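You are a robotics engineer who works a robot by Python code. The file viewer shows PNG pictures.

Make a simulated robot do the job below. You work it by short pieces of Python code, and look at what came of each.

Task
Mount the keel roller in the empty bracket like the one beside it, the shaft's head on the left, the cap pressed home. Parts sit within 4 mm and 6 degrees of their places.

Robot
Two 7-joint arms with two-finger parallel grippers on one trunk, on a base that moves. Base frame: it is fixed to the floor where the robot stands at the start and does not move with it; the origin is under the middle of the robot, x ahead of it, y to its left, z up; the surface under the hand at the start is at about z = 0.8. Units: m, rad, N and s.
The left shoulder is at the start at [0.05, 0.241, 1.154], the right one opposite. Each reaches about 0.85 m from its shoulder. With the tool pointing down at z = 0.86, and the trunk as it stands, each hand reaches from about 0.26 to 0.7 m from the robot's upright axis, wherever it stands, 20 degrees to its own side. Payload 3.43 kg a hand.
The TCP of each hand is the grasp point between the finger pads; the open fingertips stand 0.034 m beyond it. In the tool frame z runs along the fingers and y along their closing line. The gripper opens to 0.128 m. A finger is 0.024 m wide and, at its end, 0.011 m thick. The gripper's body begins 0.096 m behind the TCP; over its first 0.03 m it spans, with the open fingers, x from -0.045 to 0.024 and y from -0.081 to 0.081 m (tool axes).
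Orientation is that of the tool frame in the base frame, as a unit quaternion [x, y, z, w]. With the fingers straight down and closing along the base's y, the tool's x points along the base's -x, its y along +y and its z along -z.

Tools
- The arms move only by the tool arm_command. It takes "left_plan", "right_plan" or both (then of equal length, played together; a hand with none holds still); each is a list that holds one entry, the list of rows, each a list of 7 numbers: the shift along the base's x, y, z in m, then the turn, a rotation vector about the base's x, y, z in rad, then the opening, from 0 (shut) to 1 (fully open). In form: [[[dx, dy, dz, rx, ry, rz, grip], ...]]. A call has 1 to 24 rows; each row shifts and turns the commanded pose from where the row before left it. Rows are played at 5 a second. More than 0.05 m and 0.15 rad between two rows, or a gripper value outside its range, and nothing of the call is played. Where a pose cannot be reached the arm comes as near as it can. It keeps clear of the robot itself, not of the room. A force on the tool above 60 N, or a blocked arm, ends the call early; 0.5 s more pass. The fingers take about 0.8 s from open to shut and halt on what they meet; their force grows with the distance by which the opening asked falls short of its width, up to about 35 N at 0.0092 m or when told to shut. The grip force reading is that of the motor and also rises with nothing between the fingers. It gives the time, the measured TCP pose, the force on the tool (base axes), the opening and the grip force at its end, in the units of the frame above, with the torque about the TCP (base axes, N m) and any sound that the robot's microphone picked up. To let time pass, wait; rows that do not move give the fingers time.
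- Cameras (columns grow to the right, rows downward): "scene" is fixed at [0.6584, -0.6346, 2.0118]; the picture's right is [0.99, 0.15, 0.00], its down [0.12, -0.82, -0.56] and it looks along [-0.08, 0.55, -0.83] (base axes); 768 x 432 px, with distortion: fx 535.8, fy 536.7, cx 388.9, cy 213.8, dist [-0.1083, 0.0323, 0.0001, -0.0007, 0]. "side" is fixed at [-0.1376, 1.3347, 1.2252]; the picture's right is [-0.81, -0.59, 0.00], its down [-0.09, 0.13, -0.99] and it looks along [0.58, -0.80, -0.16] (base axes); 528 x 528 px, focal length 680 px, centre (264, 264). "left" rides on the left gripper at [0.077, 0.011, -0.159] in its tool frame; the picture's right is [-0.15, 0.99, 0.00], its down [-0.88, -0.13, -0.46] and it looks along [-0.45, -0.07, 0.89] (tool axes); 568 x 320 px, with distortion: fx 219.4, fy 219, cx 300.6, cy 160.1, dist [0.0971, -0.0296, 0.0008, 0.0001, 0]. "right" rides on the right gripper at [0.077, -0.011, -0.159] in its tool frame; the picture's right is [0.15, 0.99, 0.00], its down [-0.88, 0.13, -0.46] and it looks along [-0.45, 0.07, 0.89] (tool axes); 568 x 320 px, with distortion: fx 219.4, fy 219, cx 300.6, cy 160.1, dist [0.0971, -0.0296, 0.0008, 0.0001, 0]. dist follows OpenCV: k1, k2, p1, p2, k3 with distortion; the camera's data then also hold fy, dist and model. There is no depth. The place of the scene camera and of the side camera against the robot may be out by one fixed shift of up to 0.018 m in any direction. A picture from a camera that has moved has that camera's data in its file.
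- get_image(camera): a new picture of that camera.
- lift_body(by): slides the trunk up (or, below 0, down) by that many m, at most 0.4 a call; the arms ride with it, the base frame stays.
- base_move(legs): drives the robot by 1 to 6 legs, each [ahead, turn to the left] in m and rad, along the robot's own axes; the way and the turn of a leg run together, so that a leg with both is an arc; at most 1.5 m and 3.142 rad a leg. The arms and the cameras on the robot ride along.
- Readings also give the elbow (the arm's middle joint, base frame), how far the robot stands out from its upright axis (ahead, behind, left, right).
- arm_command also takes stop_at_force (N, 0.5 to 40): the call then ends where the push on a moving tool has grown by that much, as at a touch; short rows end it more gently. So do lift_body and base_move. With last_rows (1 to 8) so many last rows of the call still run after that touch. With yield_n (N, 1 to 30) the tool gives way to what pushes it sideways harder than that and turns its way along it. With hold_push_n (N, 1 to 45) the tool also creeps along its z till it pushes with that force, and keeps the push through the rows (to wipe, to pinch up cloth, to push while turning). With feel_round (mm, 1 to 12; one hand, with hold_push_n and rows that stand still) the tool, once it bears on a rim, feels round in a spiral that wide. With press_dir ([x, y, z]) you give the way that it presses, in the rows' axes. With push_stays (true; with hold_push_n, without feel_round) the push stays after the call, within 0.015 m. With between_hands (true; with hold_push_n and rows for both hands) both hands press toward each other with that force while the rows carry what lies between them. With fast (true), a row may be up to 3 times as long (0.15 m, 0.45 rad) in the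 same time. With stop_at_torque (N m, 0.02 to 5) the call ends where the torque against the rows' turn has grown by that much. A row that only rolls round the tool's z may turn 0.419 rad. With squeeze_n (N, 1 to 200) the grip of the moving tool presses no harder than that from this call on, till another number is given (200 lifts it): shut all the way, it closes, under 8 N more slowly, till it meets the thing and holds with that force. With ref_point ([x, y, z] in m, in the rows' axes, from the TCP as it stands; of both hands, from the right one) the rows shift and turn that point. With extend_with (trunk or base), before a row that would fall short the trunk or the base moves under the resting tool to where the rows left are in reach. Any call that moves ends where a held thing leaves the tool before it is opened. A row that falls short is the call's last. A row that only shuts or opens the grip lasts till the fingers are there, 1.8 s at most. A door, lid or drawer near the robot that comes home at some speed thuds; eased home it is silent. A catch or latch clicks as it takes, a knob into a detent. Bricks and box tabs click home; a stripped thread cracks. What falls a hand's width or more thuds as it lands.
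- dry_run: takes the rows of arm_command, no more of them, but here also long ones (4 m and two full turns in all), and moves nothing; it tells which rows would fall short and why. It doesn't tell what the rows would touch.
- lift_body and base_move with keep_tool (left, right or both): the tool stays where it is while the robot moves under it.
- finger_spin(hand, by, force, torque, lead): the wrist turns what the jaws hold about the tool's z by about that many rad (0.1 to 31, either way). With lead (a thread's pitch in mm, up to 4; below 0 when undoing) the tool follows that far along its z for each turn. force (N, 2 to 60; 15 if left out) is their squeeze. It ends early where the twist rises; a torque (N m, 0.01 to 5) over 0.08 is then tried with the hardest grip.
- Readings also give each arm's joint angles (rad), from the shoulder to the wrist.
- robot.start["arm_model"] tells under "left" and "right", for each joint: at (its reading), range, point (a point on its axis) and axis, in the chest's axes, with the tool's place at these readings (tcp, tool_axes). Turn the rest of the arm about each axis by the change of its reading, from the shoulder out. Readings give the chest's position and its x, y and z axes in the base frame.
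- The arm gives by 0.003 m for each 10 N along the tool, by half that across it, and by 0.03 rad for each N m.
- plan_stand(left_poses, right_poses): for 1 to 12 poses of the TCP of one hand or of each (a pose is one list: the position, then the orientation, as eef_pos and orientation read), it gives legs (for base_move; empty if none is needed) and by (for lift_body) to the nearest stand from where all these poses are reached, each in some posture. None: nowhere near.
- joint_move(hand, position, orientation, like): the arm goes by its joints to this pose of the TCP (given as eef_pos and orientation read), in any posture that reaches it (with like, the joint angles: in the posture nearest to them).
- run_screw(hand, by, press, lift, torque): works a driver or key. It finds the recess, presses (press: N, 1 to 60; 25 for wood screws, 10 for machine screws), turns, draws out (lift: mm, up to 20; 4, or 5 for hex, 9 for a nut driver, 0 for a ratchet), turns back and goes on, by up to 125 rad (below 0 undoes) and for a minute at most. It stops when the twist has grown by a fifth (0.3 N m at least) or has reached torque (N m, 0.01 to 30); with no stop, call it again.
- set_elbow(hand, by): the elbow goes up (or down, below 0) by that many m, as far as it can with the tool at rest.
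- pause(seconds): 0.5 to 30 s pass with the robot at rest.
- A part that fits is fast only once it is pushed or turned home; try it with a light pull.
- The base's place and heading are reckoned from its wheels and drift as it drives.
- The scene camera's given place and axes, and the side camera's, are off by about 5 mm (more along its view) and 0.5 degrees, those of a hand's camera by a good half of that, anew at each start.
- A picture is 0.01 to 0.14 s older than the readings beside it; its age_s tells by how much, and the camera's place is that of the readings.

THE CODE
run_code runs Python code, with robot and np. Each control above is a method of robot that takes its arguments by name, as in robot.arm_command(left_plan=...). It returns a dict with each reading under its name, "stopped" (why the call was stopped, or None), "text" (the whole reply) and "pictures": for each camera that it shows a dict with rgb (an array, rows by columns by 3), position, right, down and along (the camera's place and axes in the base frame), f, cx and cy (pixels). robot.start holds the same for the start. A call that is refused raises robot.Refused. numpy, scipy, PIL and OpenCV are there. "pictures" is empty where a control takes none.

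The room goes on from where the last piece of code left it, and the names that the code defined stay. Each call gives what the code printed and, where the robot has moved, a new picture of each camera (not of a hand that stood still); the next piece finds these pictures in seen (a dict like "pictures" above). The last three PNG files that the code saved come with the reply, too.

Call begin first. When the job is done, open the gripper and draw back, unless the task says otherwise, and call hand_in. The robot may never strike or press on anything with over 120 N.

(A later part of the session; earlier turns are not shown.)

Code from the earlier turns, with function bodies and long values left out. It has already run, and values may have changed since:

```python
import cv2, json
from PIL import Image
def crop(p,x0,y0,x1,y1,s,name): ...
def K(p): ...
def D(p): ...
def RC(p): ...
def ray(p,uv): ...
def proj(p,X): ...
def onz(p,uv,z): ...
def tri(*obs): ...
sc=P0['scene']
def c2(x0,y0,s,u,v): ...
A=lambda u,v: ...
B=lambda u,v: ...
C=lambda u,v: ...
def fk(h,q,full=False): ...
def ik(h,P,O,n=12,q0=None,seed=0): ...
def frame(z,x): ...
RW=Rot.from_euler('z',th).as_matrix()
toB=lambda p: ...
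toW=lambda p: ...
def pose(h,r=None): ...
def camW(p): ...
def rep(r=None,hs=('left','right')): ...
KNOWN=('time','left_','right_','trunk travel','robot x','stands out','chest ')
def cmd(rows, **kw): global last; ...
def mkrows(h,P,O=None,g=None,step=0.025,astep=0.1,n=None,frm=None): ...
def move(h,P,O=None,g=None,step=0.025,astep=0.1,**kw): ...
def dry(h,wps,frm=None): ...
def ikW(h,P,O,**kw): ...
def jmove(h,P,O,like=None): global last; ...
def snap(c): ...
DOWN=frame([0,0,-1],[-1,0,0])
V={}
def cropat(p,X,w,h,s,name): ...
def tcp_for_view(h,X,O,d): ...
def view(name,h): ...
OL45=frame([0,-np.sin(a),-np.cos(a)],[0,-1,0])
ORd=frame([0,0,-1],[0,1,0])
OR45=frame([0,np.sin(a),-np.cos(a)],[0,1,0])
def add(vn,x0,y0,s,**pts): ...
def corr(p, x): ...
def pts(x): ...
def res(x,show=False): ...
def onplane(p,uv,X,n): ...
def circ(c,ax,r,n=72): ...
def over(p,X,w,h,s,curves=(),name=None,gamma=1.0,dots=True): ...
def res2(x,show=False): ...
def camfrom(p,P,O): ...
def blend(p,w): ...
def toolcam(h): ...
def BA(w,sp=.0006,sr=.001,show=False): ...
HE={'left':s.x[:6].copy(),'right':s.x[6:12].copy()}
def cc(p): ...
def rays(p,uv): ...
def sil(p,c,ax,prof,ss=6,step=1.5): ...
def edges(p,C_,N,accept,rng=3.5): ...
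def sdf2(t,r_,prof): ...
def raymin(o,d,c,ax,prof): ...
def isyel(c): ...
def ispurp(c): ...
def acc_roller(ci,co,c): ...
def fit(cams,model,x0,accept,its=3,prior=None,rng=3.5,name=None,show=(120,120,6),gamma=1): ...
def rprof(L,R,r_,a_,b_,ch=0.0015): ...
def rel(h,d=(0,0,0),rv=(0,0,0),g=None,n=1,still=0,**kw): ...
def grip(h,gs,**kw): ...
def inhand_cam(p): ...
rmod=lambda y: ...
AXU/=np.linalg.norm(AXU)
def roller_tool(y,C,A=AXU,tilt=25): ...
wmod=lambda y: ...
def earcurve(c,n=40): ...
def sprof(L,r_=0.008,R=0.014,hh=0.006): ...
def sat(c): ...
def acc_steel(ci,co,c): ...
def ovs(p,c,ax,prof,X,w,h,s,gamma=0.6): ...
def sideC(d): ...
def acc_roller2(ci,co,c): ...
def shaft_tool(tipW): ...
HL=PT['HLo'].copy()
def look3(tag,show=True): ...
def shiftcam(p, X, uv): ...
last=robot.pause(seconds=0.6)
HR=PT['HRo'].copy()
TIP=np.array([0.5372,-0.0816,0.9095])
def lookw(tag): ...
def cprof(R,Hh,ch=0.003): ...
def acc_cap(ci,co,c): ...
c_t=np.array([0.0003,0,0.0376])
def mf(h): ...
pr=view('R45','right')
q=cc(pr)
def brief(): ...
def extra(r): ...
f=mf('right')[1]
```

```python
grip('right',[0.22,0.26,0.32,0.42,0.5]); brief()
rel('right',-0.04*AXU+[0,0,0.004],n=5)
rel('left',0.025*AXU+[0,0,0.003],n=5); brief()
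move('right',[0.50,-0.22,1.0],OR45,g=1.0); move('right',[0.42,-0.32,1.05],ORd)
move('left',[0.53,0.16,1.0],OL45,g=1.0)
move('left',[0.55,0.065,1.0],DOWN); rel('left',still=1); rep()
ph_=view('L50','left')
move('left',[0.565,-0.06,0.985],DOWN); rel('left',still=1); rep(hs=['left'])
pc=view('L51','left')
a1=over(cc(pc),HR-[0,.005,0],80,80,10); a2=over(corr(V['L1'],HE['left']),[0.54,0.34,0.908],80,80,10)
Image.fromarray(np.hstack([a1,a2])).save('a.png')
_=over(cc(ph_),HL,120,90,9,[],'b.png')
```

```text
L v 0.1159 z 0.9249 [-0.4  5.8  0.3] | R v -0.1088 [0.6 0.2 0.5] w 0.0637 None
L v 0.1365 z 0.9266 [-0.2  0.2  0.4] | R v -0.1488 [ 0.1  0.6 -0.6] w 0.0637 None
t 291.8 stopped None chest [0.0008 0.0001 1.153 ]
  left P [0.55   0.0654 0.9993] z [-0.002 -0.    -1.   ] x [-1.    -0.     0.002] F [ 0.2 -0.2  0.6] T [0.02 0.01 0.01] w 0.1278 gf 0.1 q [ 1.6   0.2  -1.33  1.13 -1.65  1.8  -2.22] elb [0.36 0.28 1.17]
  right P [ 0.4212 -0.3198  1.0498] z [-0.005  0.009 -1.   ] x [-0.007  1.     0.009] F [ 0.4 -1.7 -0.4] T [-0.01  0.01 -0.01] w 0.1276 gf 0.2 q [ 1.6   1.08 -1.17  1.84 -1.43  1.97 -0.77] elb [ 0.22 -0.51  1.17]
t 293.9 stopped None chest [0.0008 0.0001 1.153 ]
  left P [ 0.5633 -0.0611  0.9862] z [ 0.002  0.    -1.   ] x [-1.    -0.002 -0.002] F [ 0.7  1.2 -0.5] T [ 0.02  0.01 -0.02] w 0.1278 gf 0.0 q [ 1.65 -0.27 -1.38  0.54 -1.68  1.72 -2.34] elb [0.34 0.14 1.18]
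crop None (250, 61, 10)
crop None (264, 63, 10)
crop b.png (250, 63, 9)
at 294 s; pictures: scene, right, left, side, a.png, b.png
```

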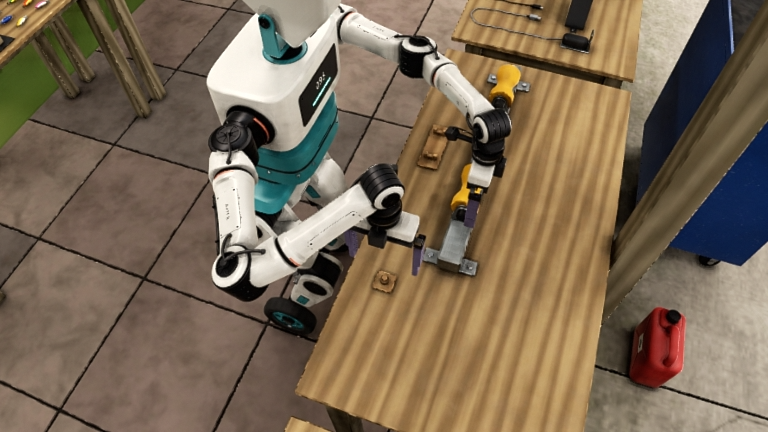

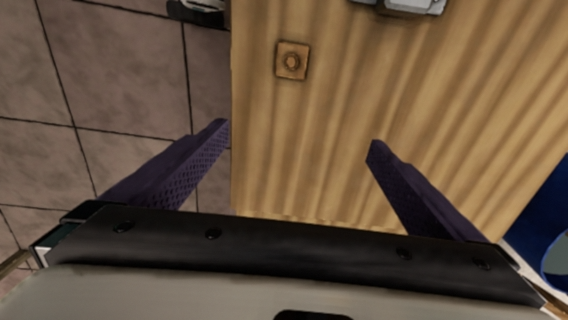

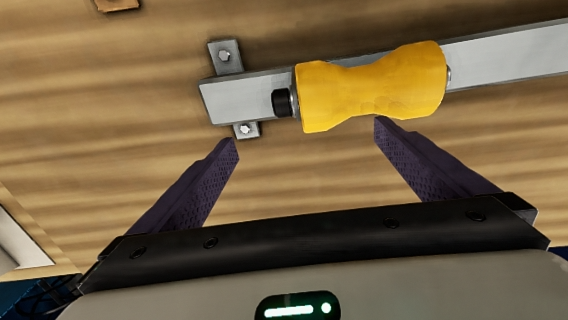

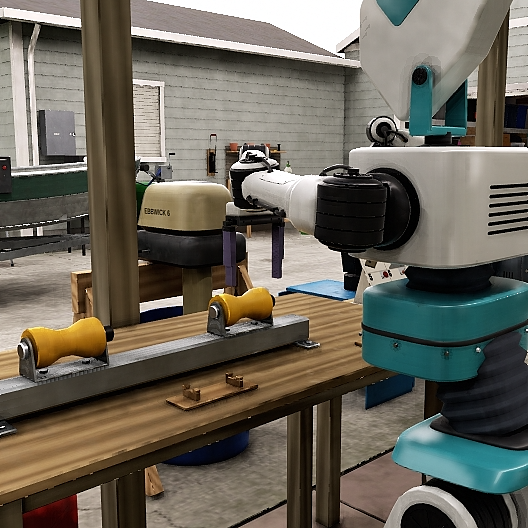

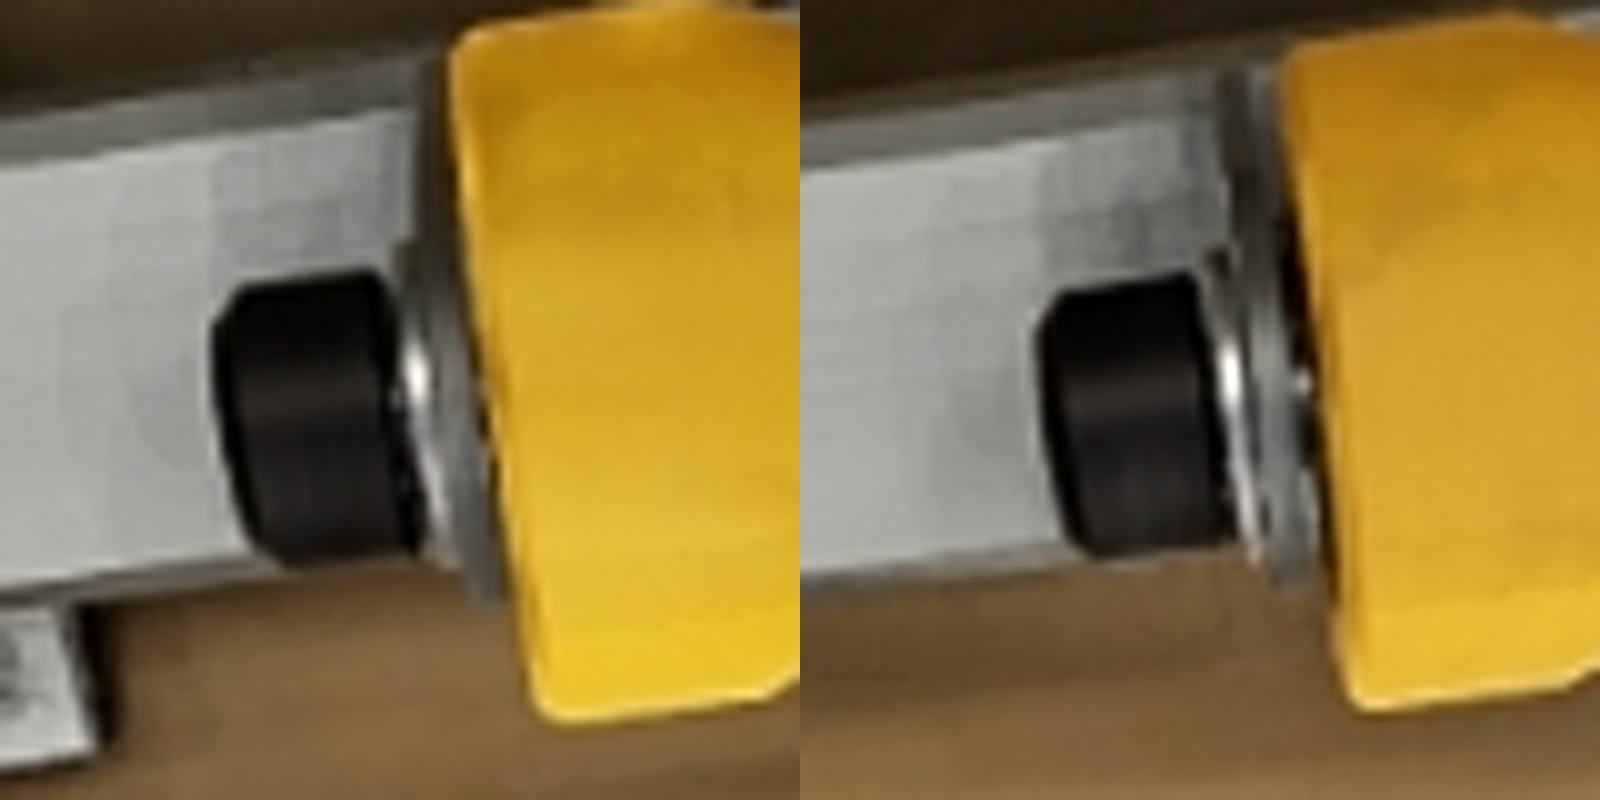

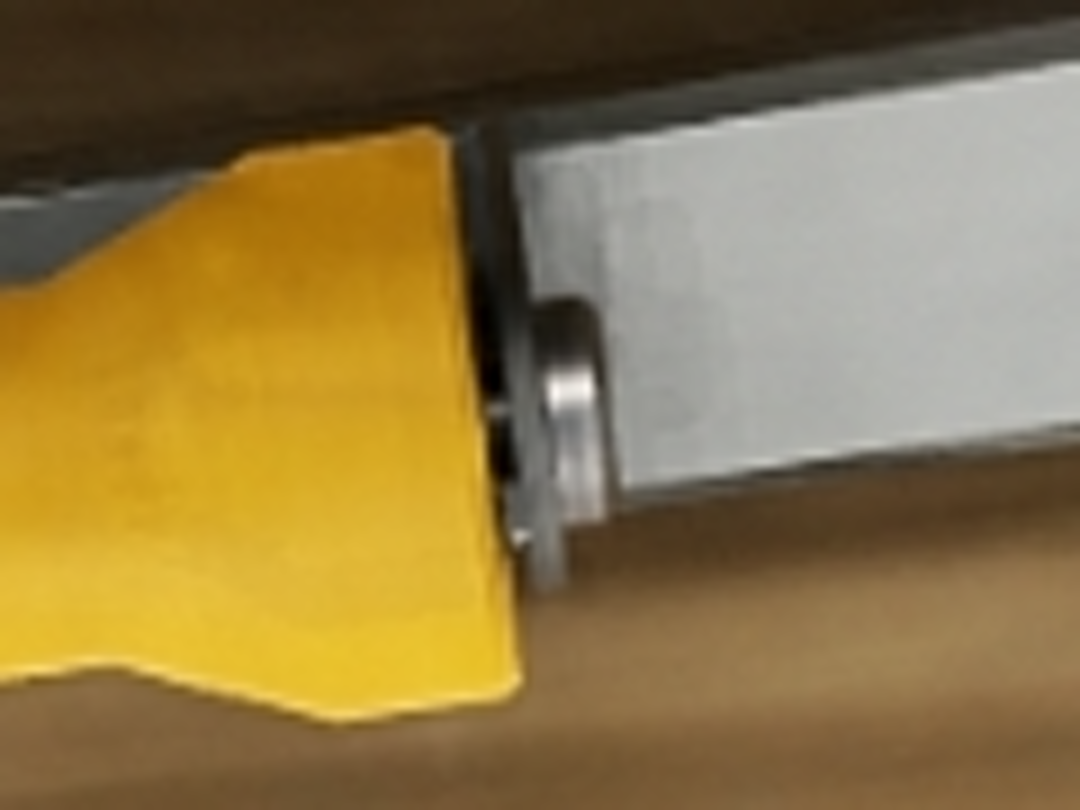

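```python
move('left',[0.50,0.05,1.05],DOWN); move('left',[0.40,0.28,1.10],DOWN); 
last=robot.pause(seconds=1.5); extra(last); rep()
s2=snap('scene'); d2=snap('side')
crop(d2,0,270,400,430,4,'a.png')
ims=[cv2.resize(np.ascontiguousarray(q['rgb'][50:390,360:540]),None,fx=3,fy=3,interpolation=cv2.INTER_CUBIC) for q in (sc,s2)]
Image.fromarray(np.hstack(ims)).save('b.png')
```

```text
t 299.7 stopped None chest [ 0.0006 -0.0005  1.1541]
  left P [0.4006 0.2786 1.1007] z [-0.006  0.001 -1.   ] x [-1.    -0.     0.006] F [ 1.1  0.5 -0.3] T [-0.    0.01  0.  ] w 0.1278 gf 0.0 q [ 2.05  1.   -1.58  1.85 -1.19  1.88 -2.23] elb [0.21 0.49 1.24]
  right P [ 0.4207 -0.3196  1.0509] z [-0.005  0.009 -1.   ] x [-0.007  1.     0.009] F [ 0.3  1.6 -0.7] T [-0.03 -0.01  0.01] w 0.1276 gf 0.1 q [ 1.59  1.08 -1.17  1.84 -1.43  1.97 -0.77] elb [ 0.22 -0.51  1.17]
at 300 s; pictures: scene, left, side, a.png, b.png
```

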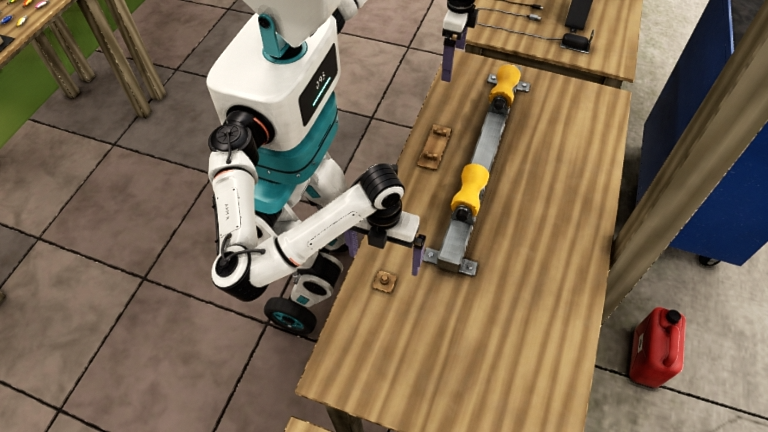

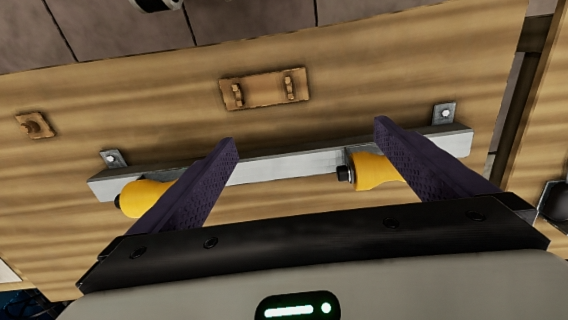

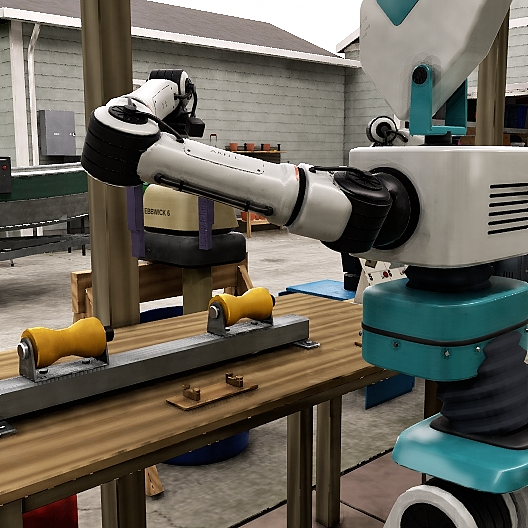

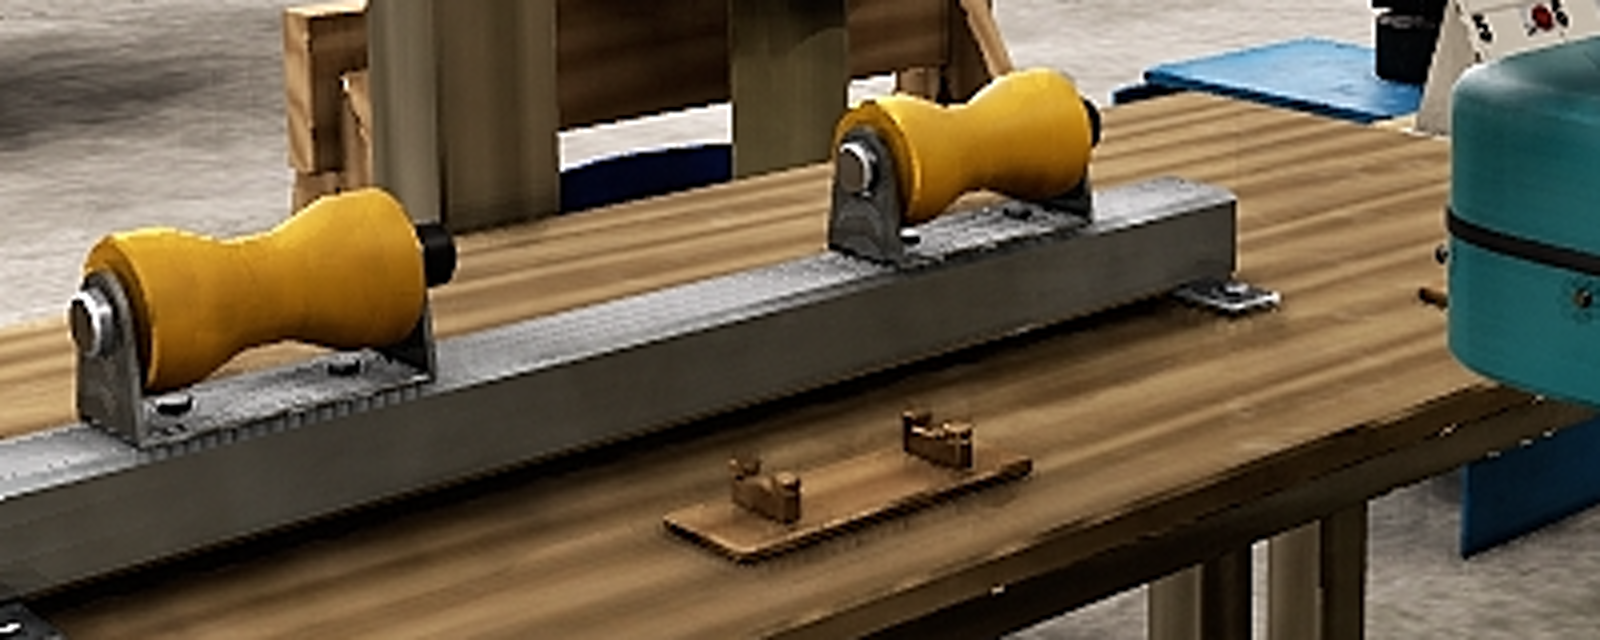

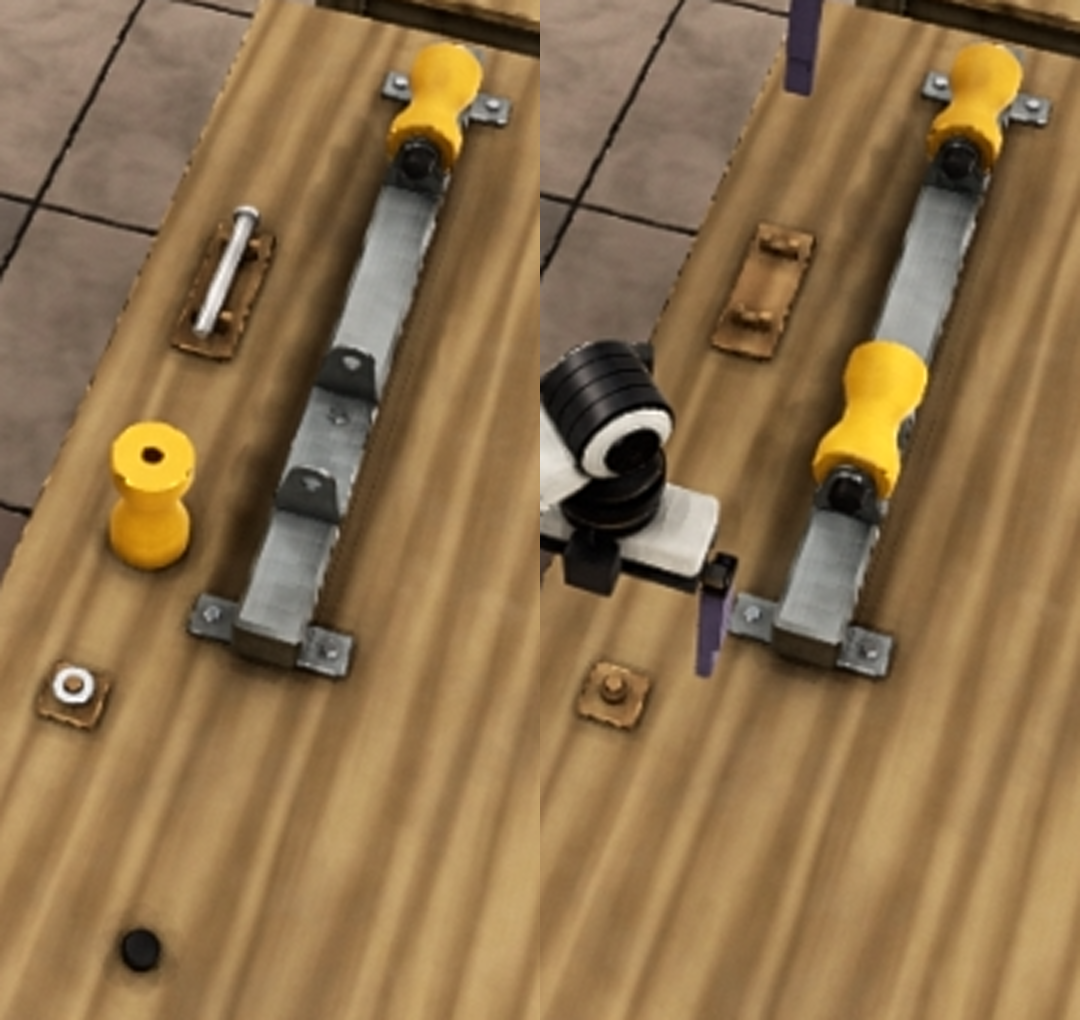

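Request:
hand_in()

```text
Handed in.
```

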